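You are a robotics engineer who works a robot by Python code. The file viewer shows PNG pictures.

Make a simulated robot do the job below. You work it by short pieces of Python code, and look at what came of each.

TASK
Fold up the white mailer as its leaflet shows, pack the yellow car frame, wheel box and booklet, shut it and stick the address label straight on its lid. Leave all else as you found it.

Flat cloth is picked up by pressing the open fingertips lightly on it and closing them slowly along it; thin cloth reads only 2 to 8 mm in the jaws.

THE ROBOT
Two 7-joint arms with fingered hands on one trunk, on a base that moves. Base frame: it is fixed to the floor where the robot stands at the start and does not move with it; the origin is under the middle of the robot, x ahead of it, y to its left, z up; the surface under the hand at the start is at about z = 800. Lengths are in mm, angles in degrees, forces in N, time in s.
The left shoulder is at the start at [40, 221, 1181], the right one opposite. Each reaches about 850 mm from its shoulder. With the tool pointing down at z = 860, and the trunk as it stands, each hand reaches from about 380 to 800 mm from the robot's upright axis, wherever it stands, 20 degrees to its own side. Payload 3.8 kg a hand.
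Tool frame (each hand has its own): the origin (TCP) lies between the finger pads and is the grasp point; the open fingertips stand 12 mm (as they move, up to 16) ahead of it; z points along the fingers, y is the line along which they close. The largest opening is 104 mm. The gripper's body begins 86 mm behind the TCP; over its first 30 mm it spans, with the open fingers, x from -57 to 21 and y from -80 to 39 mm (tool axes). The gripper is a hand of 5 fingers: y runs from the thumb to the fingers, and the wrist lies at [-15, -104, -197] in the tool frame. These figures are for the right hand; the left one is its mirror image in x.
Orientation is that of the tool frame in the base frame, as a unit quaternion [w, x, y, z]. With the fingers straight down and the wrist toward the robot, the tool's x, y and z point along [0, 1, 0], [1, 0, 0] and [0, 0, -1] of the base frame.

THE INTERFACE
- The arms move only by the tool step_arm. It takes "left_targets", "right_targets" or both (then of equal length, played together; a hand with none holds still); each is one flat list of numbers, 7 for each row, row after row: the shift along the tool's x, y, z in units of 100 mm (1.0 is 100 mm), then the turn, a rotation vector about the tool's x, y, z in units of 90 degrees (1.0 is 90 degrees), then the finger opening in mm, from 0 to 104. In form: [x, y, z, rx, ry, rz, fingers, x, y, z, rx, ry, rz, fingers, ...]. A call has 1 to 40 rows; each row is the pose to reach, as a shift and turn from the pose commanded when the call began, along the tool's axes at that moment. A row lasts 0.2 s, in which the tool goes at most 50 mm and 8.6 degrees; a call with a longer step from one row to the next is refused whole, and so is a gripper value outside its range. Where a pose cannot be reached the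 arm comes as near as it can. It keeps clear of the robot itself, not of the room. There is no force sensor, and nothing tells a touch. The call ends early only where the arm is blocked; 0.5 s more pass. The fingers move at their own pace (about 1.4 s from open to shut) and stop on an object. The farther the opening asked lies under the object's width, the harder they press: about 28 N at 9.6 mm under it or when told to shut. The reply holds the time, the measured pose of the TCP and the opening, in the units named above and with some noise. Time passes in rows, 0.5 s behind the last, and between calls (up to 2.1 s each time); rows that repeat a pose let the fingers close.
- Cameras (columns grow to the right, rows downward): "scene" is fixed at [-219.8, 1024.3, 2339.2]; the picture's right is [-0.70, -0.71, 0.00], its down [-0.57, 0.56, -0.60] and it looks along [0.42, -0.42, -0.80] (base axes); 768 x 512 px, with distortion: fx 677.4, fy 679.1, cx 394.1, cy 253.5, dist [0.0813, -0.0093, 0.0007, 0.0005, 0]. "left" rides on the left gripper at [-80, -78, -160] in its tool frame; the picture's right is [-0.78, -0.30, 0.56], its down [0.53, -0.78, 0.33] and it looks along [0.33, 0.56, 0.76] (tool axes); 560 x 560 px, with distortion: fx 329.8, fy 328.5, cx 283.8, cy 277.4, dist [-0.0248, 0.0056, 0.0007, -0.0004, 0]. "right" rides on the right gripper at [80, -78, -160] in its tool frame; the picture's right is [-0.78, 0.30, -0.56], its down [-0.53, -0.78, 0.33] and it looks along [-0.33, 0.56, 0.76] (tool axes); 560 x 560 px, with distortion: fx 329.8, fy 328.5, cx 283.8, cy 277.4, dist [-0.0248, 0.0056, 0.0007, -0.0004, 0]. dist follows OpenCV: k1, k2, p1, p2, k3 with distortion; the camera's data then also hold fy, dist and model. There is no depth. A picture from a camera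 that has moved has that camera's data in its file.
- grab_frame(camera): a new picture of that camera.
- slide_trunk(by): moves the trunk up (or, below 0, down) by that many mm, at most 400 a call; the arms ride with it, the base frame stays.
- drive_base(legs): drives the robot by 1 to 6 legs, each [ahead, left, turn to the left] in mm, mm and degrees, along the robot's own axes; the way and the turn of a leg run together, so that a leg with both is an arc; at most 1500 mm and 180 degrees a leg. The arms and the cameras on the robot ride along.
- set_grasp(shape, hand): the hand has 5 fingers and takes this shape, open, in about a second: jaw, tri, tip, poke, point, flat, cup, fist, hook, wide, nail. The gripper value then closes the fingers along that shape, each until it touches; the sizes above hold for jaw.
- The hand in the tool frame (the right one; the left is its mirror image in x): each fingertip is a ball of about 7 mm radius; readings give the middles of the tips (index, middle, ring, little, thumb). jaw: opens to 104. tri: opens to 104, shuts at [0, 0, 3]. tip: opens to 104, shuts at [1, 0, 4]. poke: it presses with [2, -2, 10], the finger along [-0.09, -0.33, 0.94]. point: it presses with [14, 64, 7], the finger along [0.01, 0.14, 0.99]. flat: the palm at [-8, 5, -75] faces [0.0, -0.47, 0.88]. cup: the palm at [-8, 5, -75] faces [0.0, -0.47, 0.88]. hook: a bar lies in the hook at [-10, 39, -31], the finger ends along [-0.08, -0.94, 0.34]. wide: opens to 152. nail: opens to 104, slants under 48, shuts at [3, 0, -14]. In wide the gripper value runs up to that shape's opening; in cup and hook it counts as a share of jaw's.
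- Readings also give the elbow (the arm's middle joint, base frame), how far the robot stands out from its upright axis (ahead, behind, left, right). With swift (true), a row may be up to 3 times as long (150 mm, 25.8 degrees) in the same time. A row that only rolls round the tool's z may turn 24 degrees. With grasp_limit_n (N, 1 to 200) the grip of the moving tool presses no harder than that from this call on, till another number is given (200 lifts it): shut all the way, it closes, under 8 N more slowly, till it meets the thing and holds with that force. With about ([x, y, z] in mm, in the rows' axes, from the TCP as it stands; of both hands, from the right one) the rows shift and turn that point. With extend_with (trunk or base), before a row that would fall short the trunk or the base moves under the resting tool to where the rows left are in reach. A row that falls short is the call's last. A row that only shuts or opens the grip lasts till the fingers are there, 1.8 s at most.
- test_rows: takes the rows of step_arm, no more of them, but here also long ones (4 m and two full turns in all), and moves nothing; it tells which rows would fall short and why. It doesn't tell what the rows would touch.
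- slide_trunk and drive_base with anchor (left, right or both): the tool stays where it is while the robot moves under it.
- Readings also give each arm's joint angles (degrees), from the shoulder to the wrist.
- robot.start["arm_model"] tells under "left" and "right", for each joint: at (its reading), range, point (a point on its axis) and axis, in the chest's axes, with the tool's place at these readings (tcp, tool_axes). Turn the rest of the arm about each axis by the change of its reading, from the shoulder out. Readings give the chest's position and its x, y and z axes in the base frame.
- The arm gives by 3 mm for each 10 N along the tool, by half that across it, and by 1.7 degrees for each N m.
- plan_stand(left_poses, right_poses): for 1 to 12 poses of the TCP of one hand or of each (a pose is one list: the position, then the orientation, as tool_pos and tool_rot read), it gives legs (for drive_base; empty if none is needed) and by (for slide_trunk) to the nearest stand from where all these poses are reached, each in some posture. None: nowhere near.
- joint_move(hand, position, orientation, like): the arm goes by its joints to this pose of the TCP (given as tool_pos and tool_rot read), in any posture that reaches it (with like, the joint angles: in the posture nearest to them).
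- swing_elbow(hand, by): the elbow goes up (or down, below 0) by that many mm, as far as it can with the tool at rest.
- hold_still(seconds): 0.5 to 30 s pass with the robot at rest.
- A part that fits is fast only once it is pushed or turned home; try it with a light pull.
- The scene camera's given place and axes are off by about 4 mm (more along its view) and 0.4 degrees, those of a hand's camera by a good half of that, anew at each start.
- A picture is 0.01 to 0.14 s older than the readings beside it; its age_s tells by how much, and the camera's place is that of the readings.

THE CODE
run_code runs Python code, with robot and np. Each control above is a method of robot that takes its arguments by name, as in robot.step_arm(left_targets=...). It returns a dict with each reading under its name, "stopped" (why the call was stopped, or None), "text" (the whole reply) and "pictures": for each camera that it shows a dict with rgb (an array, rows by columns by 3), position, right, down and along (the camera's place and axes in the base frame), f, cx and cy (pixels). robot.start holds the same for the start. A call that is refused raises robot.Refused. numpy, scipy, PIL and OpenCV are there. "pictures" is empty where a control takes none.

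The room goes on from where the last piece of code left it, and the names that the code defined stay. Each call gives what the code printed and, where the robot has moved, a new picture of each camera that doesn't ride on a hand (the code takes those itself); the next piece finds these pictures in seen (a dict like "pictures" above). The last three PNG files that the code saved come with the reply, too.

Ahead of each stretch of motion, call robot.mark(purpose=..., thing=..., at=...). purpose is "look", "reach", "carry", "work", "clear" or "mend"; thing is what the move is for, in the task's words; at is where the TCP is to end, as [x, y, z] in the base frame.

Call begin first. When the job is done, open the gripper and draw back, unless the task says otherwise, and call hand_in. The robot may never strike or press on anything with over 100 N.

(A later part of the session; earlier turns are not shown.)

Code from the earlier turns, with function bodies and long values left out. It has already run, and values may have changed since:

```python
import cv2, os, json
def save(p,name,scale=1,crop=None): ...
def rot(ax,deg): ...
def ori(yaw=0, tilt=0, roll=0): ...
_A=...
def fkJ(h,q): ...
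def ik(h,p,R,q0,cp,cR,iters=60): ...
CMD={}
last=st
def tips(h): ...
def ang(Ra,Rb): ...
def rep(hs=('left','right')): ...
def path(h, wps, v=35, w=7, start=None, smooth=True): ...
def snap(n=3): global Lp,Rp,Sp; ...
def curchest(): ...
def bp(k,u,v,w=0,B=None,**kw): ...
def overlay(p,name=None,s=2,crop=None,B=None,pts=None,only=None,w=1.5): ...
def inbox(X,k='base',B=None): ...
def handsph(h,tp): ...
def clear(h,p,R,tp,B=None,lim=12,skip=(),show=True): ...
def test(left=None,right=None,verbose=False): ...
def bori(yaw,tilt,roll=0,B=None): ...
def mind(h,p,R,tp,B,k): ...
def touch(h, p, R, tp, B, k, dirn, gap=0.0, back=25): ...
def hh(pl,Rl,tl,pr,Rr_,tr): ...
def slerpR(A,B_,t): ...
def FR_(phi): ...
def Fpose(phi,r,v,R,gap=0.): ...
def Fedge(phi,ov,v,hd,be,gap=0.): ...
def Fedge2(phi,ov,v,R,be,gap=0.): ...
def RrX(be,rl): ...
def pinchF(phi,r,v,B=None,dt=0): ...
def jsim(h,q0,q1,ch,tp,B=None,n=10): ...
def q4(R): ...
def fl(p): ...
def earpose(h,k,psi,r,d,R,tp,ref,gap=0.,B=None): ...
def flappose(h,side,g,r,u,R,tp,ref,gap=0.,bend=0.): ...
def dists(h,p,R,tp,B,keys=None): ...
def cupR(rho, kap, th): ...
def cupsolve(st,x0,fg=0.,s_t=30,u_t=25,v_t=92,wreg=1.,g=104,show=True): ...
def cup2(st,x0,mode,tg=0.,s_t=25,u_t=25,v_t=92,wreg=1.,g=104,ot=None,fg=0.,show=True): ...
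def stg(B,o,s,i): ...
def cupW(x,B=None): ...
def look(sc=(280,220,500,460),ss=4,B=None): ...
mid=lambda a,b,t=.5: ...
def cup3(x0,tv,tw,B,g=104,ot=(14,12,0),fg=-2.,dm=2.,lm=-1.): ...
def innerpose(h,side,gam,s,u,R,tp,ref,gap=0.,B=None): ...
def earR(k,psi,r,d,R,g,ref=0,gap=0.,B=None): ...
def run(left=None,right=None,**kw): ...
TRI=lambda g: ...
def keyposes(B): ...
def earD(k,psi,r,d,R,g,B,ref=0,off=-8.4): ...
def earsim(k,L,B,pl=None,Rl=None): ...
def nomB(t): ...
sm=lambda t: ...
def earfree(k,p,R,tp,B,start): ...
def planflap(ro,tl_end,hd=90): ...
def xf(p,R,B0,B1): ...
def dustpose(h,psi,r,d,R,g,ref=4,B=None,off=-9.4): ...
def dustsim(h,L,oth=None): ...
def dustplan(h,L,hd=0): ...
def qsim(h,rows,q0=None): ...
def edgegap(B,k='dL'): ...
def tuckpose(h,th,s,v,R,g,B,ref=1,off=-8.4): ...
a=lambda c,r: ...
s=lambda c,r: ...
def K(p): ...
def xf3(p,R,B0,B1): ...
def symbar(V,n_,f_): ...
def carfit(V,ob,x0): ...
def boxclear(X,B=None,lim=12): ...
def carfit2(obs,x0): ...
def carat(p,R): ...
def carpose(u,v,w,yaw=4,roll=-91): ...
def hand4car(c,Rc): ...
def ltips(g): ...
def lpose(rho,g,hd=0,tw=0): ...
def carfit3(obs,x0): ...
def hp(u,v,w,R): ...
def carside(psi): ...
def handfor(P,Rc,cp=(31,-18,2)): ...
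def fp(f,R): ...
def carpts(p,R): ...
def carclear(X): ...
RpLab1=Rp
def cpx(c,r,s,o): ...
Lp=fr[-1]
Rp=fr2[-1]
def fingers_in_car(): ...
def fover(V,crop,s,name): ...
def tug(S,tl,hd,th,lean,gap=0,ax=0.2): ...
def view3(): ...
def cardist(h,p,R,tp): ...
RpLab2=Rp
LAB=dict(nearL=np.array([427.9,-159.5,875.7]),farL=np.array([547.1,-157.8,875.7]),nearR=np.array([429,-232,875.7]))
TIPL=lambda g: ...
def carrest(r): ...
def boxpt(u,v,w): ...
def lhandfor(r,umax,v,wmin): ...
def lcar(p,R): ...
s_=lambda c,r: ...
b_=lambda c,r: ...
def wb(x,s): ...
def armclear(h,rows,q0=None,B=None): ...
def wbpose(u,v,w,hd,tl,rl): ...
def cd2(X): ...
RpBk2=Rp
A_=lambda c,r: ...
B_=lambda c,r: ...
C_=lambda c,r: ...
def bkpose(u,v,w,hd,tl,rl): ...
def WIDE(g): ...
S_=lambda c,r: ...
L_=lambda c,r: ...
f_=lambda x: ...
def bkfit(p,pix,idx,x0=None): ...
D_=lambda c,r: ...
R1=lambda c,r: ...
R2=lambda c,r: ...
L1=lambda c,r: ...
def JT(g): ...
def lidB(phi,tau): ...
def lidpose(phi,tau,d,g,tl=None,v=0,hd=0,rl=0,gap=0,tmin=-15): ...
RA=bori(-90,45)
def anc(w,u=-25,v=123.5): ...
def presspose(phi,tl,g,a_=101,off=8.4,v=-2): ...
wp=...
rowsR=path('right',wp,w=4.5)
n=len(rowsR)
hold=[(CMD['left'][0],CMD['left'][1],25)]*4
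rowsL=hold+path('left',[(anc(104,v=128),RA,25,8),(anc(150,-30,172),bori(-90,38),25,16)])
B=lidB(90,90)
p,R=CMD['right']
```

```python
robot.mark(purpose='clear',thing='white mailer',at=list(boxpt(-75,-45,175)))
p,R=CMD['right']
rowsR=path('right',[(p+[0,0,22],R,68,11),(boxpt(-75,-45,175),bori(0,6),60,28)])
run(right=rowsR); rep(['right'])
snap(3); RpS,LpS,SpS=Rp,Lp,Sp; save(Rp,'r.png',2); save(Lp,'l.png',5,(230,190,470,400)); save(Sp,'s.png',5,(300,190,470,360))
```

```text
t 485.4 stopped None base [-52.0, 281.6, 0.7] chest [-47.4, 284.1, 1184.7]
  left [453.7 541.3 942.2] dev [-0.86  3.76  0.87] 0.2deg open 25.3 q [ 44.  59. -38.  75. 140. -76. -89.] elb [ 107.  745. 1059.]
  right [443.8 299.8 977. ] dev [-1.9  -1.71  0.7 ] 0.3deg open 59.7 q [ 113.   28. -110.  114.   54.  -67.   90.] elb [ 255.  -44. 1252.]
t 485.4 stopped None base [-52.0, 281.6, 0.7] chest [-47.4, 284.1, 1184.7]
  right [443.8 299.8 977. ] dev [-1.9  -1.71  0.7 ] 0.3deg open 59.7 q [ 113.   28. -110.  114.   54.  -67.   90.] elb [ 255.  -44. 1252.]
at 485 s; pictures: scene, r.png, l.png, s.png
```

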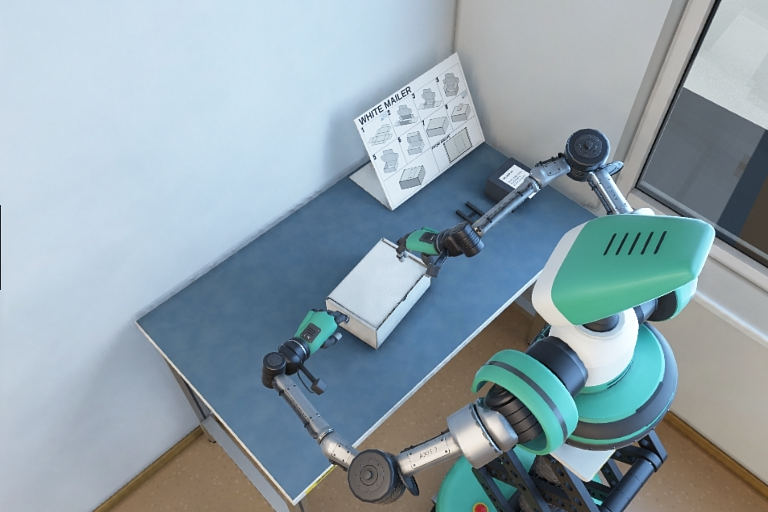

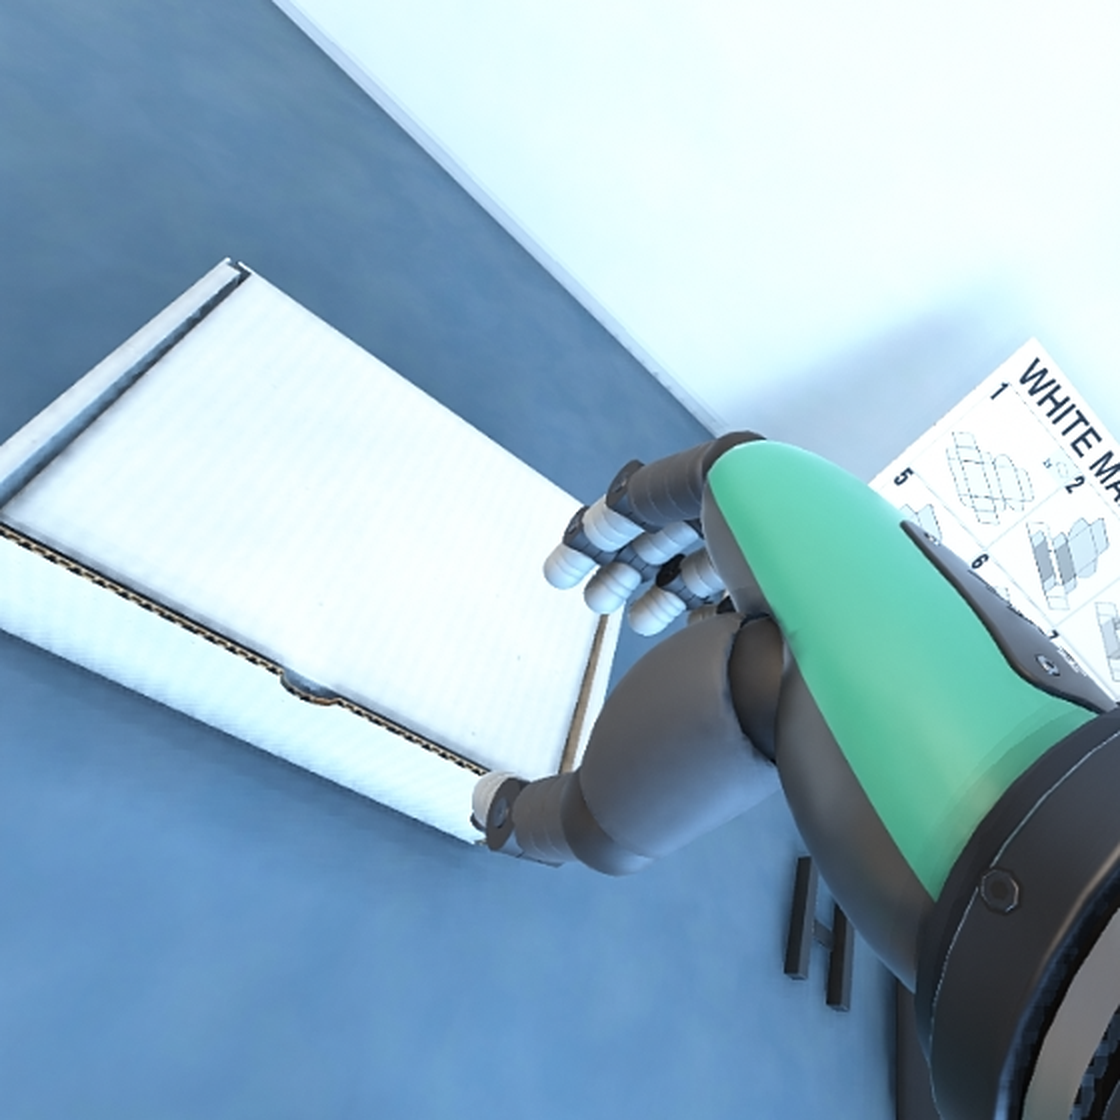

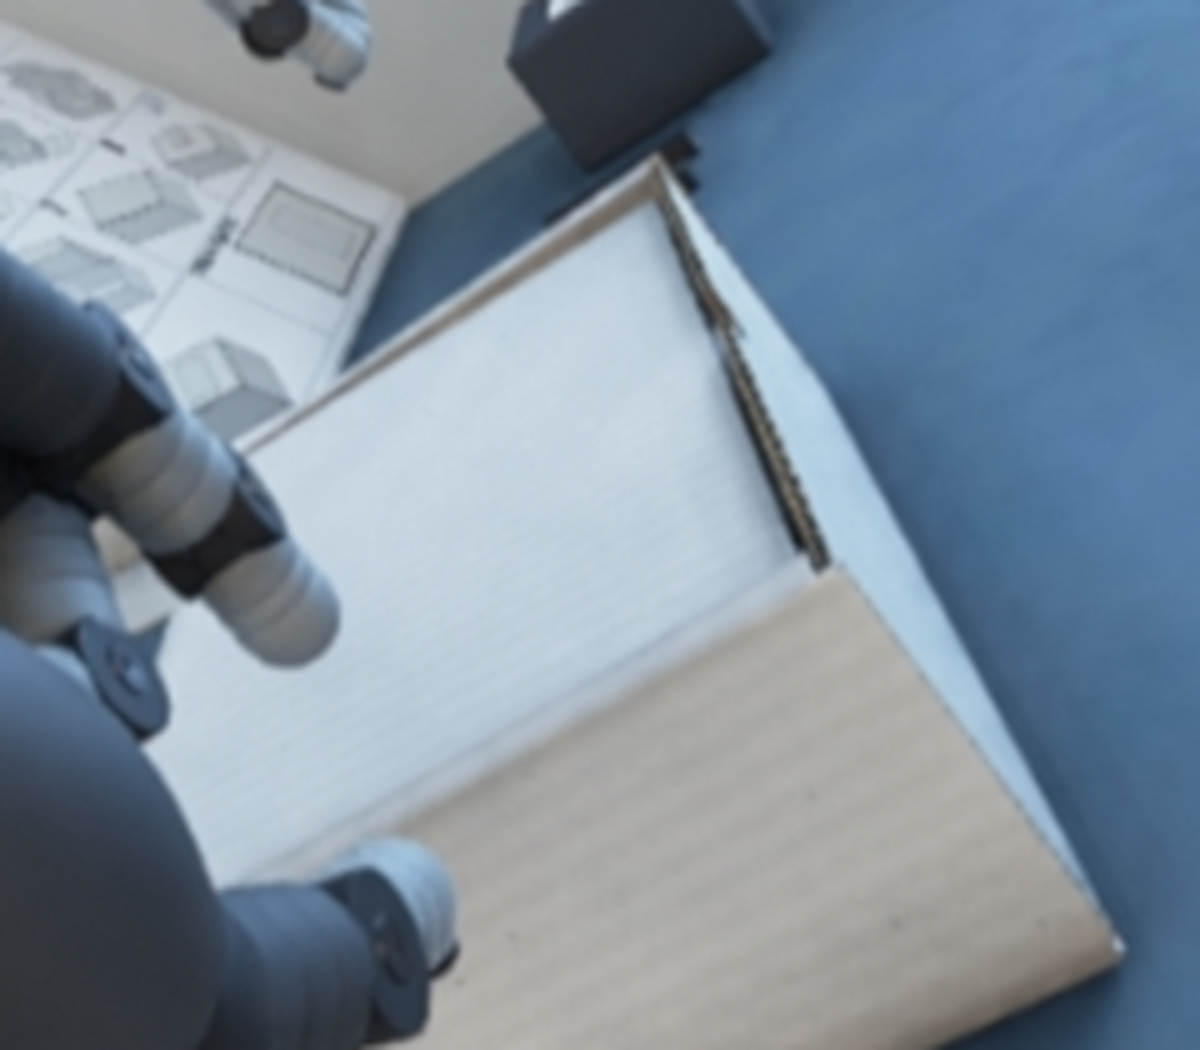

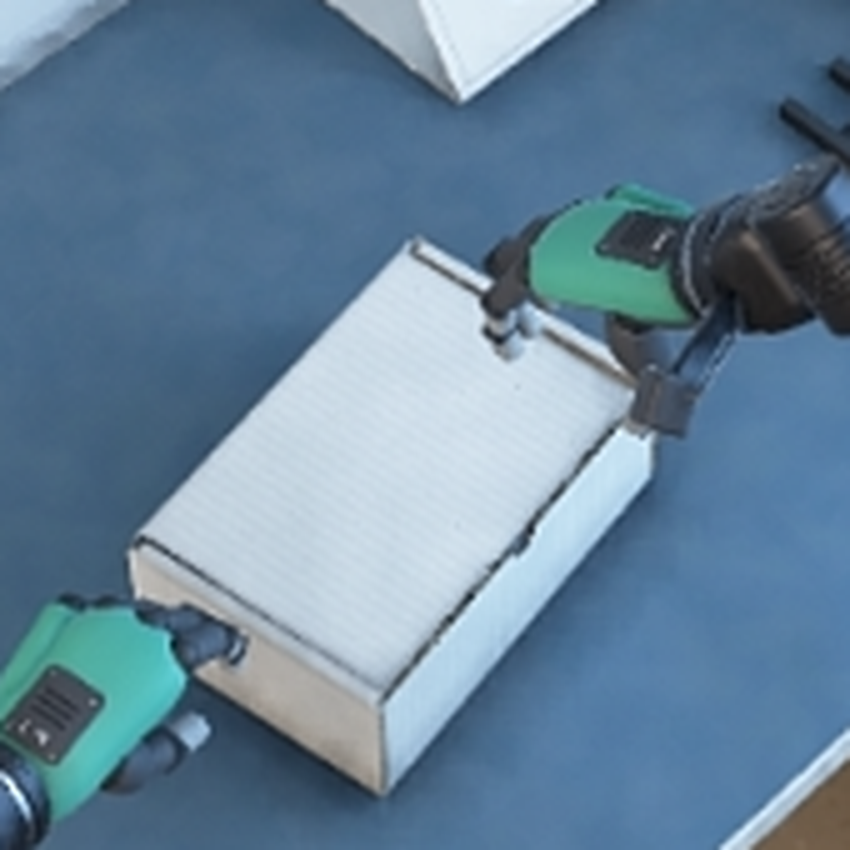

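```python
print(LAB)
save(RpLab1,'a.png',2); save(RpLab2,'b.png',2); save(RpBk2,'c.png',6,(380,130,560,300))
```

```text
{'nearL': array([ 427.9, -159.5,  875.7]), 'farL': array([ 547.1, -157.8,  875.7]), 'nearR': array([ 429. , -232. ,  875.7])}
at 485 s; pictures: a.png, b.png, c.png
```

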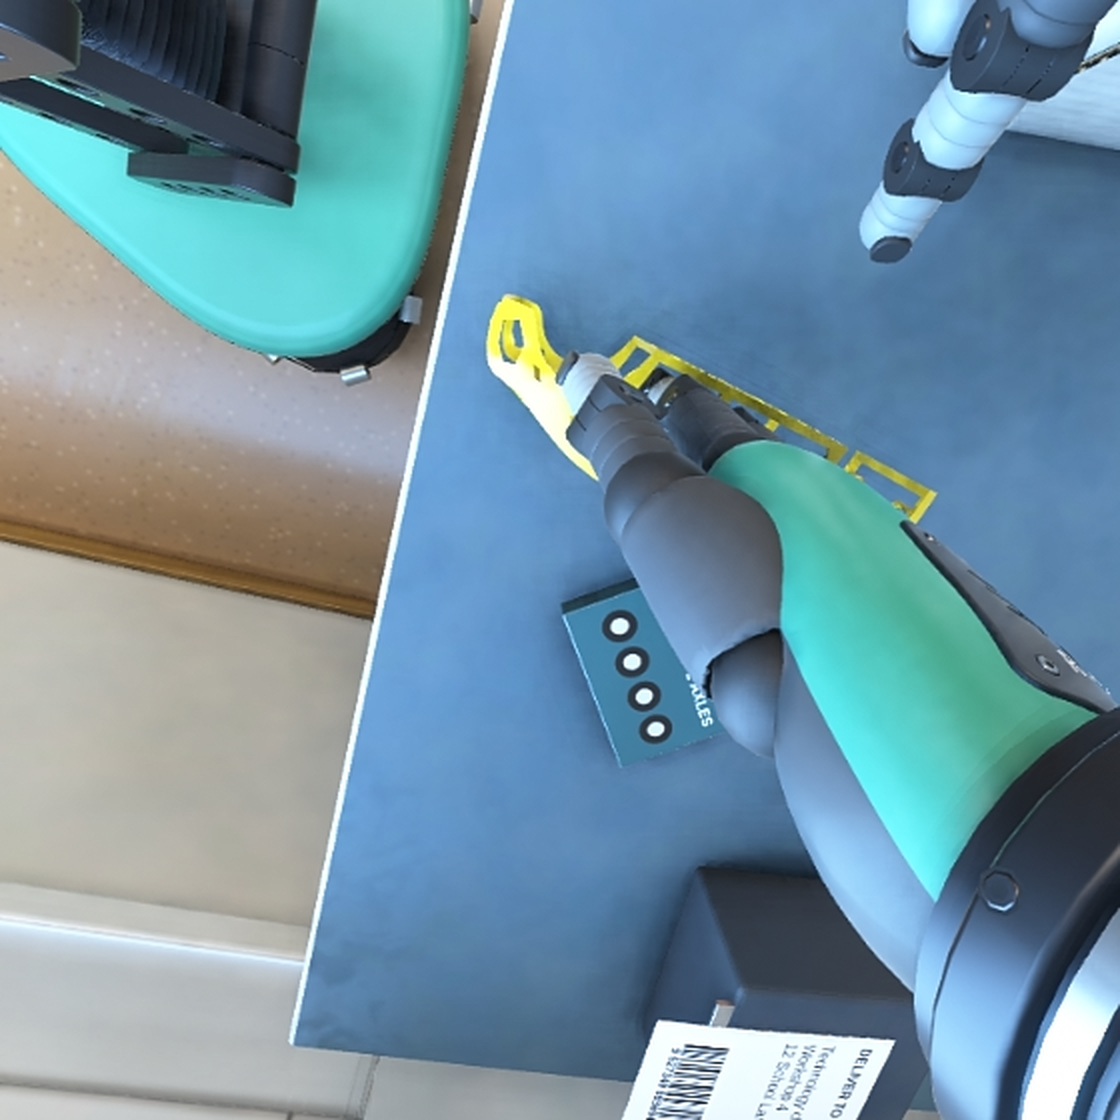

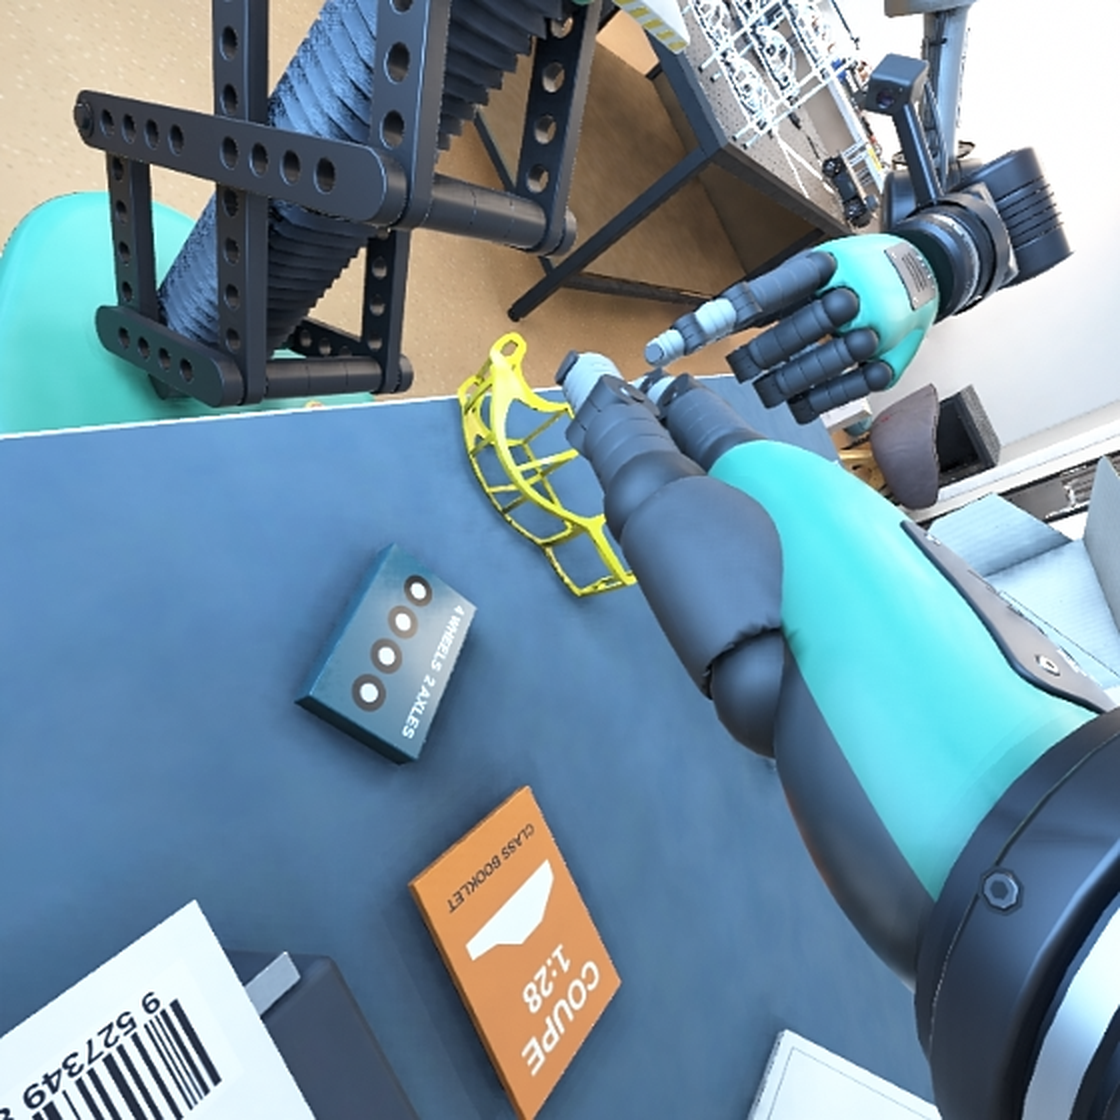

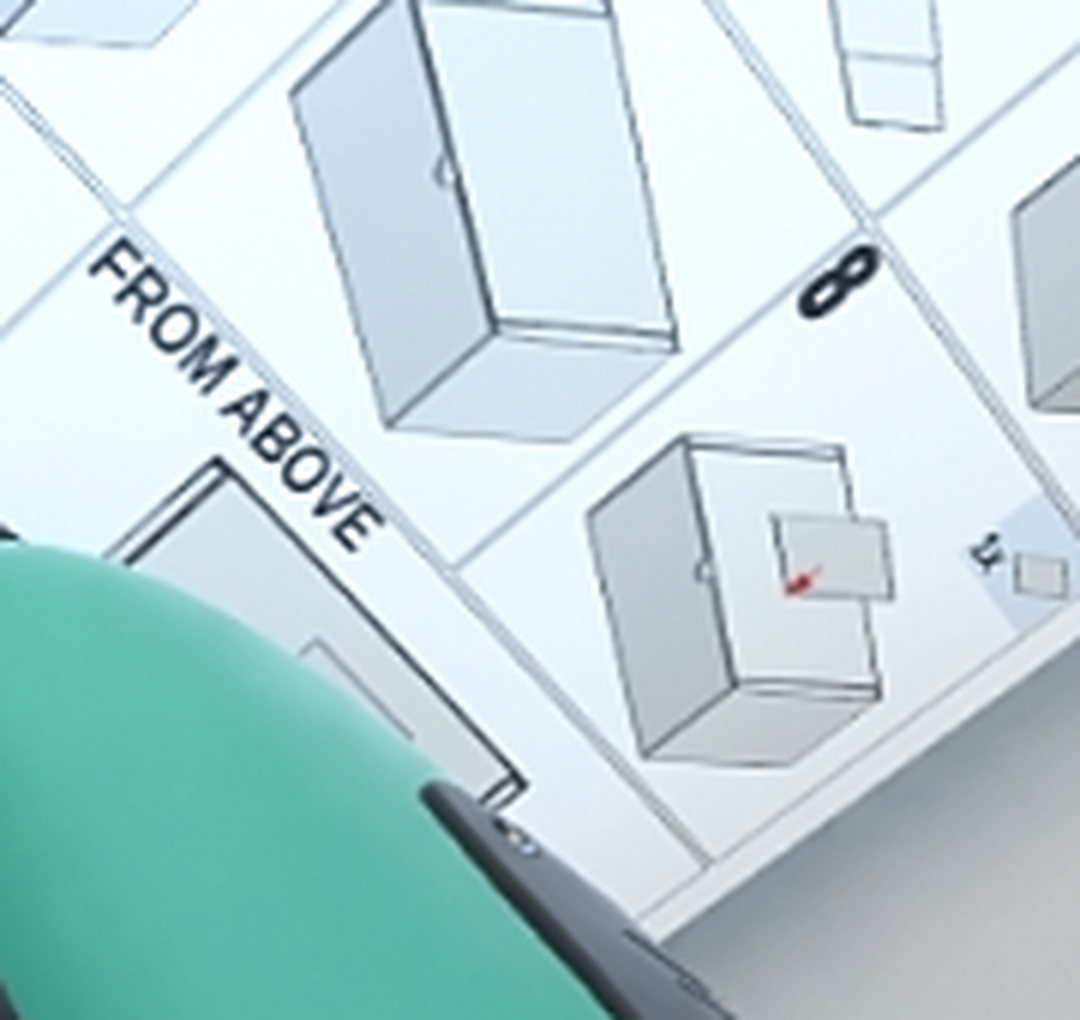

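```python
RL=ori(0.8,70)
wp=[((410,120,965),ori(6,26),50,40),((385,-100,925),ori(3,55),40,40),((385,-196,884),RL,34,25)]
rowsR=path('right',wp,v=40,w=6)
rr=rowsR+path('right',[((439.5,-196,877),RL,34,15)],start=rowsR[-1][:2])
q=np.array(last['right_joint angles'])
for p,R,g in rr:
    q,e,m,P=ik('right',p,R,q,*curchest(),iters=16)
    print(p.round(),q.round(),'e%.0f m%.0f'%(e,m),'elb',P[3].round(),'wr',P[5].round(),clear('right',p,R,JT(40),lim=25,show=False))
test(right=rr,verbose=True)
```

```text
[438. 264. 974.] [ 107.   37. -106.  122.   44.  -71.   90.] e0 m22 elb [ 243.  -87. 1220.] wr [ 304.  229. 1150.] {}
[431. 226. 972.] [ 101.   46. -103.  129.   34.  -73.   88.] e0 m15 elb [ 218. -126. 1193.] wr [ 284.  191. 1137.] {}
[423. 188. 969.] [  94.   56. -100.  136.   25.  -72.   87.] e0 m8 elb [ 182. -162. 1170.] wr [ 265.  154. 1123.] {}
[416. 151. 967.] [ 87.  66. -97. 140.  16. -69.  85.] e0 m4 elb [ 138. -191. 1155.] wr [ 247.  116. 1109.] {}
[409. 113. 964.] [ 80.  76. -94. 144.   6. -62.  86.] e0 m0 elb [  89. -213. 1151.] wr [ 229.   79. 1092.] {}
[405.  75. 957.] [ 71.  85. -92. 144.  -7. -55.  92.] e6 m0 elb [  44. -225. 1158.] wr [ 216.   41. 1068.] {}
[401.  38. 950.] [ 64.  93. -91. 143. -23. -48. 103.] e0 m1 elb [   9. -230. 1173.] wr [ 201.    6. 1045.] {}
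[396.   0. 943.] [ 58.  98. -91. 140. -41. -46. 118.] e0 m4 elb [ -13. -230. 1188.] wr [ 189.  -30. 1021.] {}
[392. -38. 936.] [ 54. 101. -93. 135. -58. -47. 134.] e0 m9 elb [ -24. -229. 1198.] wr [178. -67. 995.] {}
[388. -75. 930.] [ 50. 102. -94. 129. -72. -52. 147.] e0 m15 elb [ -27. -229. 1202.] wr [ 170. -103.  970.] {}
[ 385. -108.  922.] [ 47. 101. -95. 123. -80. -58. 156.] e0 m16 elb [ -22. -229. 1199.] wr [ 164. -133.  945.] {}
[ 385. -130.  912.] [ 43.  98. -94. 117. -83. -64. 161.] e0 m11 elb [ -12. -230. 1190.] wr [ 163. -154.  922.] {}
[ 385. -152.  903.] [ 39.  95. -92. 110. -86. -70. 165.] e0 m7 elb [  -3. -230. 1178.] wr [ 162. -174.  899.] {}
[ 385. -174.  893.] [ 35.  92. -91. 103. -88. -75. 169.] e0 m3 elb [   6. -229. 1164.] wr [ 163. -194.  876.] {}
[ 385. -196.  884.] [ 32.  88. -88.  95. -89. -80. 172.] e3 m0 elb [  14. -227. 1146.] wr [ 164. -214.  853.] {}
[ 399. -196.  882.] [ 30.  87. -85.  94. -89. -78. 172.] e4 m0 elb [  18. -226. 1139.] wr [ 178. -214.  851.] {}
[ 412. -196.  880.] [ 28.  85. -81.  92. -89. -76. 172.] e4 m0 elb [  22. -225. 1132.] wr [ 191. -214.  850.] {}
[ 426. -196.  879.] [ 27.  83. -78.  90. -90. -74. 172.] e5 m0 elb [  25. -223. 1124.] wr [ 205. -214.  848.] {}
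[ 440. -196.  877.] [ 27.  81. -75.  88. -90. -72. 172.] e7 m0 elb [  29. -221. 1116.] wr [ 219. -214.  846.] {'table': ('wrist', 23)}
right 19 rows: right hand would fall short: row 6 (row 6: joint 4 at its end (1 is at the shoulder); short by 20.0 mm and 3.0 degrees; another posture of the arm reaches the last pose; with extend_with the robot looks for a place from which the rows are in reach)
right fingertips at the last pose, as now bent (base frame): [[455.0, -189.0, 910.0], [455.0, -206.0, 910.0], [452.0, -223.0, 912.0], [442.0, -238.0, 918.0], [428.0, -195.0, 840.0]]
at 485 s; pictures: scene
```

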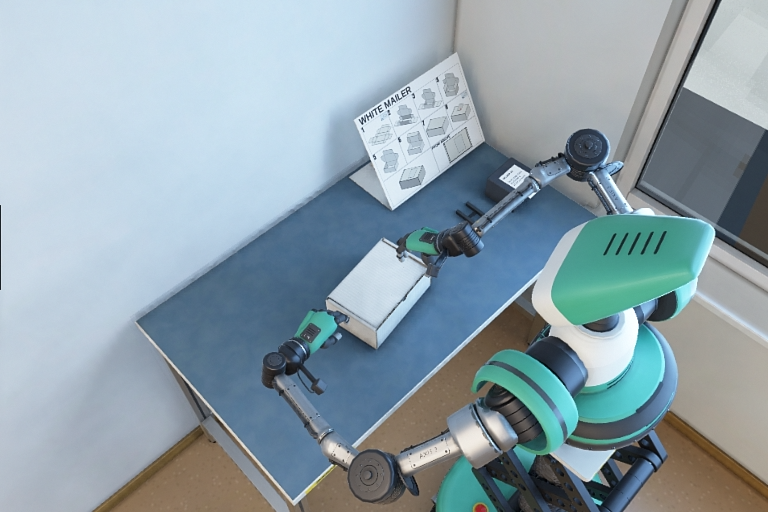

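```python
def swivel(h,p,R,q0,dirs=(1,-1),n=40,step=4):
    cp,cR=curchest();rg=_A[h][3];out=[]
    pc=cR.T@(np.asarray(p)-cp);Rc_=cR.T@R
    def corr(q):
        for k in range(12):
            pp,RR,A,P=fkJ(h,q);e=np.r_[(pc-pp)/200,cv2.Rodrigues(Rc_@RR.T)[0].ravel()];J=np.r_[np.cross(A,pp-P).T/200,A.T]
            q=q+np.degrees(np.linalg.pinv(J)@e)
        return q,J,P
    q0,J,P=corr(np.array(q0,float));n0=np.linalg.svd(J)[2][-1]
    for d in dirs:
        q=q0.copy();nn=n0*d;o=[]
        for i in range(n):
            q,J,P=corr(q+nn*step);n1=np.linalg.svd(J)[2][-1];nn=n1*np.sign(n1@nn)
            o.append((q.copy(),P[3]@cR.T+cp,np.minimum(q-rg[:,0],rg[:,1]-q).min()))
        out=o[::-1]+out if d<0 else out+o
    return out
for o in swivel('right',(439.5,-196,877),RL,[27,81,-75,88,-90,-72,172],n=36,step=6)[::4]: print(o[0].round(),o[1].round(),round(o[2]))
print()
for o in swivel('right',boxpt(-48,0,110),bori(0,62),[80,10,-120,105,-10,-90,130],n=36,step=6)[::4]: print(o[0].round(),o[1].round(),round(o[2]))
```

```text
[  93.   24. -206.   88.  -13. -117.  207.] [ 254.  -67. 1139.] -59
[  97.   35. -197.   88.  -29. -113.  197.] [ 231. -109. 1158.] -50
[ 101.   46. -189.   88.  -44. -107.  188.] [ 196. -149. 1168.] -42
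[ 102.   58. -178.   88.  -58.  -98.  181.] [ 153. -183. 1167.] -31
[  98.   69. -164.   88.  -70.  -89.  177.] [ 109. -206. 1157.] -17
[  88.   76. -147.   88.  -78.  -83.  175.] [  78. -216. 1144.] -3
[  74.   80. -129.   88.  -83.  -79.  174.] [  60. -219. 1135.] -2
[  58.   81. -111.   88.  -86.  -76.  174.] [  48. -220. 1128.] -2
[ 42.  82. -93.  88. -88. -74. 174.] [  38. -221. 1122.] -2
[ 23.  81. -71.  88. -91. -71. 174.] [  27. -221. 1114.] -2
[  7.  80. -53.  88. -94. -69. 174.] [  16. -220. 1106.] -2
[ -7.  77. -35.  88. -99. -65. 174.] [   2. -217. 1094.] -2
[ -18.   70.  -18.   88. -107.  -59.  176.] [ -21. -209. 1072.] -4
[ -23.   60.   -4.   88. -120.  -50.  180.] [ -47. -190. 1039.] -8
[ -22.   50.    6.   88. -136.  -43.  188.] [ -66. -163. 1004.] -16
[ -20.   41.   13.   88. -153.  -38.  199.] [ -74. -134.  975.] -27
[ -17.   33.   19.   88. -171.  -36.  210.] [ -74. -105.  950.] -38
[ -14.   26.   25.   88. -189.  -36.  222.] [-68. -75. 930.] -50

[  -8.  -17.  -28.  102. -126.  -14.  103.] [-51. 160. 907.] 6
[  -4.  -10.  -33.  102. -109.  -21.   92.] [-33. 128. 896.] 13
[  3.   0. -41. 102. -94. -32.  87.] [  1.  83. 888.] 23
[ 13.   9. -52. 102. -83. -44.  87.] [ 48.  39. 893.] 32
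[ 25.  17. -64. 102. -74. -56.  91.] [ 99.   6. 912.] 40
[ 38.  21. -77. 102. -65. -67.  95.] [148. -12. 942.] 42
[ 51.  22. -91. 102. -57. -77. 101.] [193. -17. 980.] 38
[  64.   20. -105.  102.  -47.  -85.  108.] [ 231.   -9. 1023.] 30
[  76.   16. -118.  102.  -37.  -93.  116.] [ 261.   12. 1070.] 22
[  90.    7. -132.  102.  -22. -100.  129.] [ 283.   54. 1128.] 15
[  99.   -3. -142.  102.   -9. -103.  140.] [ 285.   99. 1170.] 5
[ 106.  -14. -150.  102.    5. -104.  152.] [ 274.  149. 1203.] -3
[ 112.  -26. -157.  102.   19. -101.  164.] [ 249.  202. 1226.] -10
[ 117.  -38. -164.  102.   32.  -96.  176.] [ 211.  253. 1236.] -17
[ 122.  -52. -171.  102.   44.  -88.  186.] [ 162.  299. 1230.] -29
[ 124.  -67. -180.  102.   55.  -78.  194.] [ 108.  333. 1208.] -44
[ 119.  -79. -193.  102.   64.  -69.  200.] [  61.  349. 1179.] -56
[ 105.  -84. -211.  102.   67.  -64.  202.] [  41.  353. 1163.] -64
at 485 s; pictures: none, as the robot has not moved
```

```python
cp,cR=curchest()
def fkw(h,q):
    pp,RR,A,P=fkJ(h,q);return cR@pp+cp,cR@RR,P@cR.T+cp
def boxd(X,lo,hi): return np.linalg.norm(np.maximum(0,np.maximum(np.array(lo)-X,X-np.array(hi))),axis=1)
def envclear(h,p,R,tp):
    S,N=handsph(h,tp);X=S[:,:3]@R.T+p;o={}
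    for k,(lo,hi) in {'table':((265,-300,760),(912,855,800)),'disp':((452,-256,800),(585,-138,877)),'label':((428,-233,874),(548,-158,877)),'wall':((-1000,-1000,0),(2000,-310,3000)),'stand':((495,-68,800),(582,-10,811))}.items():
        d=boxd(X,lo,hi)-S[:,3];o[k]=round(float(d.min()))
    Y=inbox(X);o['box']=round(float((boxd(Y,(-82,-128,0),(86,128,90))-S[:,3]).min()))
    return o
pre=np.array([372,-190,890.])
for o in swivel('right',pre,RL,[-10,70,-30,92,75,65,-5],n=24,step=6)[::4]: print(o[0].round(),o[1].round(),round(o[2]))
q0=np.array(last['right_joint angles'])
sol=swivel('right',pre,RL,[-10,70,-30,92,75,65,-5],n=24,step=6)
for idx in (16,24,32):
    q1=sol[idx][0];print('to',q1.round())
    for t in np.linspace(0,1,9):
        p,R,P=fkw('right',q0+(q1-q0)*t);print('  ',p.round(),R[:,2].round(2),'elb',P[3].round(),envclear('right',p,R,JT(60)))
```

```text
[-85. 152. -27.  99. 161. 127.  24.] [ 245.  -85. 1150.] -19
[-79. 141. -22.  99. 144. 123.  13.] [ 218. -126. 1171.] -13
[-74. 130. -16.  99. 129. 115.   4.] [ 178. -165. 1185.] -8
[-68. 117. -11.  99. 115. 105.  -3.] [ 126. -199. 1188.] -2
[-62. 103.  -6.  99. 102.  93.  -7.] [  65. -222. 1177.] 4
[-50.  92. -10.  99.  93.  83.  -8.] [  18. -229. 1160.] 16
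[-28.  91. -30.  99.  92.  82.  -8.] [  11. -229. 1157.] 33
[-11.  90. -47.  99.  91.  82.  -8.] [  10. -229. 1156.] 33
[  6.  90. -64.  99.  91.  82.  -8.] [  10. -229. 1156.] 33
[ 23.  90. -81.  99.  91.  81.  -8.] [   9. -229. 1156.] 34
[ 40.  90. -98.  99.  91.  81.  -8.] [   9. -229. 1156.] 34
[  57.   90. -115.   99.   91.   81.   -8.] [   8. -229. 1155.] 32
to [-62. 103.  -6.  99. 102.  93.  -7.]
   [445. 301. 979.] [ 0.1   0.02 -0.99] elb [ 258.  -44. 1252.] {'table': 164, 'disp': 414, 'label': 433, 'wall': 533, 'stand': 325, 'box': 78}
   [406. 347. 934.] [-0.2  0.4 -0.9] elb [ 246.  -86. 1157.] {'table': 112, 'disp': 399, 'label': 411, 'wall': 490, 'stand': 331, 'box': 21}
   [409. 337. 917.] [-0.25  0.71 -0.66] elb [ 197. -126. 1084.] {'table': 86, 'disp': 305, 'label': 317, 'wall': 424, 'stand': 269, 'box': -6}
   [434. 265. 889.] [-0.05  0.88 -0.48] elb [ 128. -161. 1047.] {'table': 54, 'disp': 210, 'label': 218, 'wall': 341, 'stand': 186, 'box': -9}
   [445. 143. 849.] [ 0.26  0.86 -0.43] elb [  60. -191. 1049.] {'table': 19, 'disp': 158, 'label': 154, 'wall': 252, 'stand': 72, 'box': 70}
   [428.   6. 824.] [ 0.55  0.68 -0.49] elb [  14. -212. 1082.] {'table': -1, 'disp': 58, 'label': 70, 'wall': 170, 'stand': 27, 'box': 195}
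   [ 400. -109.  833.] [ 0.74  0.41 -0.53] elb [   1. -225. 1128.] {'table': -1, 'disp': 18, 'label': 7, 'wall': 104, 'stand': 88, 'box': 313}
   [ 380. -176.  864.] [ 0.86  0.16 -0.48] elb [  22. -229. 1166.] {'table': 22, 'disp': 44, 'label': 21, 'wall': 61, 'stand': 158, 'box': 388}
   [ 372. -190.  890.] [ 0.94  0.01 -0.34] elb [  65. -222. 1177.] {'table': 41, 'disp': 71, 'label': 54, 'wall': 59, 'stand': 178, 'box': 400}
to [-28.  91. -30.  99.  92.  82.  -8.]
   [445. 301. 979.] [ 0.1   0.02 -0.99] elb [ 258.  -44. 1252.] {'table': 164, 'disp': 414, 'label': 433, 'wall': 533, 'stand': 325, 'box': 78}
   [413. 343. 938.] [-0.15  0.33 -0.93] elb [ 250.  -80. 1173.] {'table': 120, 'disp': 410, 'label': 422, 'wall': 497, 'stand': 337, 'box': 28}
   [409. 349. 923.] [-0.23  0.61 -0.76] elb [ 217. -113. 1108.] {'table': 99, 'disp': 334, 'label': 346, 'wall': 446, 'stand': 297, 'box': 8}
   [429. 308. 908.] [-0.12  0.8  -0.58] elb [ 166. -144. 1064.] {'table': 82, 'disp': 250, 'label': 261, 'wall': 381, 'stand': 217, 'box': -7}
   [451. 223. 881.] [ 0.13  0.87 -0.48] elb [ 108. -172. 1047.] {'table': 58, 'disp': 181, 'label': 186, 'wall': 309, 'stand': 147, 'box': -4}
   [454. 109. 851.] [ 0.43  0.77 -0.46] elb [  55. -195. 1055.] {'table': 24, 'disp': 137, 'label': 148, 'wall': 234, 'stand': 59, 'box': 96}
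   [433. -13. 838.] [ 0.68  0.55 -0.48] elb [  17. -212. 1083.] {'table': 4, 'disp': 44, 'label': 53, 'wall': 163, 'stand': 40, 'box': 215}
   [ 401. -119.  853.] [ 0.85  0.26 -0.46] elb [   2. -224. 1121.] {'table': 12, 'disp': 20, 'label': 0, 'wall': 103, 'stand': 107, 'box': 327}
   [ 372. -190.  890.] [ 0.94  0.01 -0.34] elb [  11. -229. 1157.] {'table': 41, 'disp': 71, 'label': 54, 'wall': 59, 'stand': 178, 'box': 400}
to [  6.  90. -64.  99.  91.  82.  -8.]
   [445. 301. 979.] [ 0.1   0.02 -0.99] elb [ 258.  -44. 1252.] {'table': 164, 'disp': 414, 'label': 433, 'wall': 533, 'stand': 325, 'box': 78}
   [421. 328. 935.] [-0.12  0.27 -0.96] elb [ 250.  -80. 1190.] {'table': 119, 'disp': 407, 'label': 419, 'wall': 493, 'stand': 327, 'box': 28}
   [414. 333. 915.] [-0.21  0.52 -0.83] elb [ 225. -113. 1137.] {'table': 93, 'disp': 335, 'label': 347, 'wall': 444, 'stand': 295, 'box': 2}
   [426. 305. 901.] [-0.14  0.72 -0.68] elb [ 185. -144. 1098.] {'table': 80, 'disp': 257, 'label': 269, 'wall': 385, 'stand': 225, 'box': -7}
   [445. 241. 883.] [ 0.06  0.82 -0.57] elb [ 139. -170. 1077.] {'table': 60, 'disp': 188, 'label': 196, 'wall': 321, 'stand': 167, 'box': -7}
   [456. 146. 861.] [ 0.34  0.79 -0.51] elb [  91. -193. 1075.] {'table': 32, 'disp': 151, 'label': 148, 'wall': 252, 'stand': 88, 'box': 65}
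   [446.  30. 847.] [ 0.62  0.61 -0.49] elb [  50. -210. 1090.] {'table': 12, 'disp': 72, 'label': 86, 'wall': 184, 'stand': 42, 'box': 174}
   [415. -88. 855.] [ 0.83  0.33 -0.45] elb [  22. -222. 1119.] {'table': 13, 'disp': 12, 'label': 11, 'wall': 118, 'stand': 89, 'box': 296}
   [ 372. -190.  890.] [ 0.94  0.01 -0.34] elb [  10. -229. 1156.] {'table': 41, 'disp': 71, 'label': 54, 'wall': 59, 'stand': 178, 'box': 400}
at 485 s; pictures: none, as the robot has not moved
```

```python
RU0=np.array([[0,0,1],[-1,0,0],[0,-1,0.]])
def RU(yaw,pitch,roll=0): return rot([0,0,1],yaw)@rot([0,1,0],pitch)@rot([1,0,0],roll)@RU0
print(np.linalg.det(RU0), ang(RU(0,30),ori(180,-60)))
RL=RU(-15,0); pre=np.array([398,-182,881.]); gp=np.array([437,-192,876.])
wp=[((465,170,1010),ori(52,-8),50,40),((475,30,1015),ori(100,-32),44,40),((440,-110,960),ori(145,-62),38,40),((400,-170,897),ori(162,-86),34,30),(pre,RL,34,15)]
rowsR=path('right',wp,v=40,w=7.8)
rr=rowsR+path('right',[(gp,RL,34,15)],start=rowsR[-1][:2])
q=np.array(last['right_joint angles'])
for p,R,g in rr:
    q,e,m,P=ik('right',p,R,q,*curchest(),iters=16)
    print(p.round(),q.round(),'e%.0f m%.0f'%(e,m),'elb',P[3].round(),envclear('right',p,R,JT(g)))
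test(right=rr,verbose=True)
```

```text
1.0 1.7863530880670375e-14
[449. 279. 982.] [ 108.   35. -104.  115.   56.  -65.   75.] e0 m29 elb [ 248.  -77. 1227.] {'table': 169, 'disp': 398, 'label': 417, 'wall': 501, 'stand': 311, 'box': 81}
[452. 257. 988.] [105.  40. -99. 114.  62. -63.  59.] e0 m30 elb [ 235. -102. 1212.] {'table': 176, 'disp': 384, 'label': 403, 'wall': 470, 'stand': 301, 'box': 86}
[456. 234. 994.] [102.  45. -94. 112.  69. -61.  43.] e0 m32 elb [ 223. -119. 1201.] {'table': 181, 'disp': 366, 'label': 384, 'wall': 441, 'stand': 290, 'box': 90}
[459. 212. 999.] [ 99.  48. -90. 109.  77. -62.  27.] e0 m35 elb [ 215. -130. 1193.] {'table': 186, 'disp': 343, 'label': 362, 'wall': 413, 'stand': 274, 'box': 94}
[ 462.  189. 1005.] [ 98.  49. -87. 105.  85. -64.  12.] e0 m39 elb [ 209. -137. 1188.] {'table': 190, 'disp': 322, 'label': 340, 'wall': 388, 'stand': 260, 'box': 99}
[ 465.  167. 1010.] [ 96.  50. -84. 101.  92. -68.  -1.] e0 m43 elb [ 207. -139. 1184.] {'table': 194, 'disp': 304, 'label': 322, 'wall': 367, 'stand': 249, 'box': 107}
[ 467.  147. 1011.] [ 96.  49. -82.  98.  94. -72. -11.] e0 m43 elb [ 208. -138. 1184.] {'table': 193, 'disp': 285, 'label': 303, 'wall': 356, 'stand': 238, 'box': 112}
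[ 468.  127. 1012.] [ 96.  49. -82.  95.  96. -77. -21.] e0 m38 elb [ 210. -136. 1185.] {'table': 192, 'disp': 268, 'label': 285, 'wall': 347, 'stand': 228, 'box': 120}
[ 470.  107. 1012.] [ 97.  49. -83.  92.  98. -81. -30.] e0 m34 elb [ 211. -134. 1188.] {'table': 191, 'disp': 251, 'label': 268, 'wall': 339, 'stand': 221, 'box': 131}
[ 471.   87. 1013.] [ 98.  48. -84.  90.  99. -84. -38.] e0 m31 elb [ 212. -133. 1192.] {'table': 190, 'disp': 236, 'label': 252, 'wall': 332, 'stand': 215, 'box': 140}
[ 472.   67. 1014.] [100.  48. -86.  88.  99. -88. -47.] e0 m27 elb [ 213. -131. 1198.] {'table': 190, 'disp': 222, 'label': 237, 'wall': 326, 'stand': 206, 'box': 152}
[ 474.   47. 1014.] [102.  48. -89.  86.  99. -90. -55.] e0 m25 elb [ 213. -131. 1204.] {'table': 189, 'disp': 209, 'label': 224, 'wall': 318, 'stand': 196, 'box': 163}
[ 474.   26. 1014.] [104.  48. -92.  86.  99. -92. -62.] e0 m23 elb [ 210. -133. 1209.] {'table': 189, 'disp': 196, 'label': 211, 'wall': 302, 'stand': 188, 'box': 174}
[ 469.    6. 1006.] [105.  52. -94.  92.  95. -91. -67.] e0 m24 elb [ 197. -147. 1209.] {'table': 179, 'disp': 179, 'label': 193, 'wall': 284, 'stand': 174, 'box': 179}
[464. -14. 998.] [105.  56. -95.  97.  90. -90. -72.] e0 m25 elb [ 183. -160. 1207.] {'table': 170, 'disp': 163, 'label': 176, 'wall': 267, 'stand': 163, 'box': 186}
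[459. -34. 990.] [104.  60. -96. 102.  85. -89. -78.] e0 m26 elb [ 167. -173. 1201.] {'table': 160, 'disp': 140, 'label': 156, 'wall': 250, 'stand': 154, 'box': 198}
[454. -54. 982.] [102.  65. -96. 107.  79. -88. -83.] e0 m27 elb [ 148. -186. 1194.] {'table': 149, 'disp': 117, 'label': 132, 'wall': 232, 'stand': 146, 'box': 209}
[449. -74. 974.] [100.  70. -95. 112.  73. -86. -89.] e0 m29 elb [ 126. -199. 1186.] {'table': 139, 'disp': 95, 'label': 108, 'wall': 214, 'stand': 138, 'box': 223}
[444. -94. 966.] [ 96.  75. -93. 116.  67. -83. -95.] e0 m28 elb [ 102. -210. 1178.] {'table': 129, 'disp': 75, 'label': 86, 'wall': 190, 'stand': 132, 'box': 240}
[ 438. -113.  957.] [  91.   81.  -91.  121.   60.  -78. -101.] e0 m23 elb [  73. -219. 1173.] {'table': 118, 'disp': 58, 'label': 65, 'wall': 166, 'stand': 125, 'box': 256}
[ 428. -129.  940.] [  83.   87.  -90.  126.   50.  -70. -102.] e0 m18 elb [  39. -227. 1171.] {'table': 99, 'disp': 43, 'label': 41, 'wall': 147, 'stand': 117, 'box': 271}
[ 417. -144.  924.] [  75.   93.  -90.  129.   38.  -59. -100.] e0 m15 elb [   9. -230. 1176.] {'table': 77, 'disp': 32, 'label': 21, 'wall': 125, 'stand': 115, 'box': 290}
[ 407. -160.  908.] [ 67.  98. -90. 129.  22. -49. -94.] e0 m15 elb [ -12. -230. 1186.] {'table': 56, 'disp': 32, 'label': 13, 'wall': 102, 'stand': 116, 'box': 313}
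[ 399. -173.  893.] [ 60. 100. -92. 127.   6. -41. -84.] e0 m17 elb [ -20. -230. 1192.] {'table': 38, 'disp': 38, 'label': 17, 'wall': 81, 'stand': 120, 'box': 333}
[ 398. -182.  881.] [ 56. 100. -91. 124.  -7. -37. -75.] e0 m20 elb [ -18. -230. 1193.] {'table': 25, 'disp': 40, 'label': 22, 'wall': 66, 'stand': 121, 'box': 345}
[ 411. -185.  879.] [ 53.  98. -87. 122.  -5. -37. -76.] e0 m22 elb [  -9. -230. 1188.] {'table': 23, 'disp': 27, 'label': 14, 'wall': 63, 'stand': 113, 'box': 344}
[ 424. -189.  878.] [ 50.  96. -84. 119.  -3. -36. -77.] e0 m25 elb [  -1. -230. 1183.] {'table': 21, 'disp': 14, 'label': 14, 'wall': 60, 'stand': 106, 'box': 343}
[ 437. -192.  876.] [ 49.  94. -81. 117.  -1. -35. -79.] e0 m27 elb [   7. -230. 1177.] {'table': 20, 'disp': 1, 'label': 15, 'wall': 56, 'stand': 100, 'box': 343}
right 28 rows: every row is in reach
right fingertips at the last pose, as now bent (base frame): [[438.0, -198.0, 838.0], [443.0, -182.0, 838.0], [443.0, -164.0, 838.0], [435.0, -147.0, 836.0], [439.0, -192.0, 913.0]]
at 485 s; pictures: scene
```

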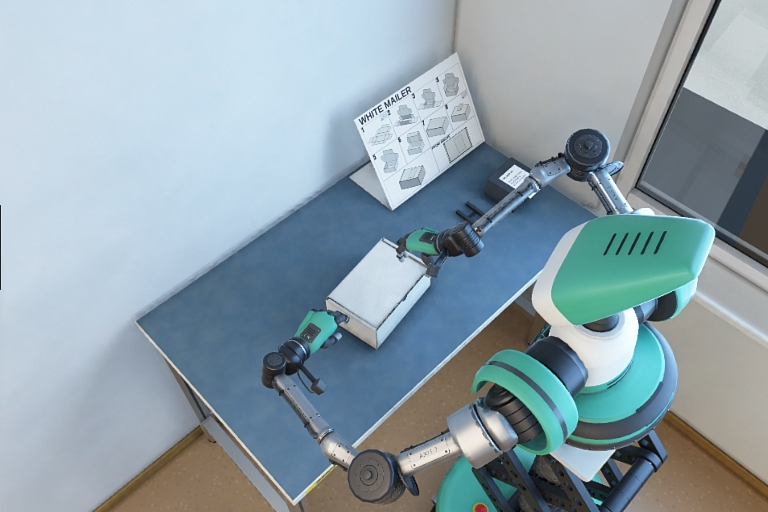

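```python
pre=np.array([400,-183,879.])
wp=[((465,170,1005),ori(52,-8),50,40),((470,30,1005),ori(100,-32),44,40),((428,-110,955),ori(145,-62),36,40),((390,-168,897),ori(162,-86),30,30),(pre,RL,30,15)]
rowsR=path('right',wp,v=40,w=7.8)
print(min(min(envclear('right',p,R,JT(g)).values()) for p,R,g in rowsR))
if test(right=rowsR):
    robot.mark(purpose='reach',thing='address label',at=[437,-192,876])
    run(right=rowsR); rep(['right']);print(last['right_fingertips'])
    snap(3); RpL3,LpL3=Rp,Lp; overlay(Rp,'r.png',2,only=['none'],pts=np.array(list(LAB.values()))); save(Lp,'l.png',10,(300,130,420,250)); save(Sp,'s.png',7,(460,120,610,250))
```

```text
20
right 25 rows: every row is in reach
t 490.9 stopped None base [-52.0, 281.6, 0.7] chest [-50.7, 282.5, 1189.1]
  left [453.6 540.8 942.2] dev [-0.96  3.26  0.87] 0.2deg open 25.3 q [ 44.  58. -38.  74. 140. -76. -89.] elb [ 108.  740. 1066.]
  right [ 400.8 -181.3  878. ] dev [ 0.8  1.7 -1. ] 0.5deg open 29.6 q [  95.  100. -128.  123.   -2.  -37.  -85.] elb [ -34. -230. 1168.]
t 490.9 stopped None base [-52.0, 281.6, 0.7] chest [-50.7, 282.5, 1189.1]
  right [ 400.8 -181.3  878. ] dev [ 0.8  1.7 -1. ] 0.5deg open 29.6 q [  95.  100. -128.  123.   -2.  -37.  -85.] elb [ -34. -230. 1168.]
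[[5.8, 21.7, 4.2], [-11.7, 21.4, 3.4], [-28.2, 21.6, -0.2], [-43.2, 23.9, -12.0], [-0.2, -23.1, 2.6]]
at 491 s; pictures: scene, r.png, l.png, s.png
```

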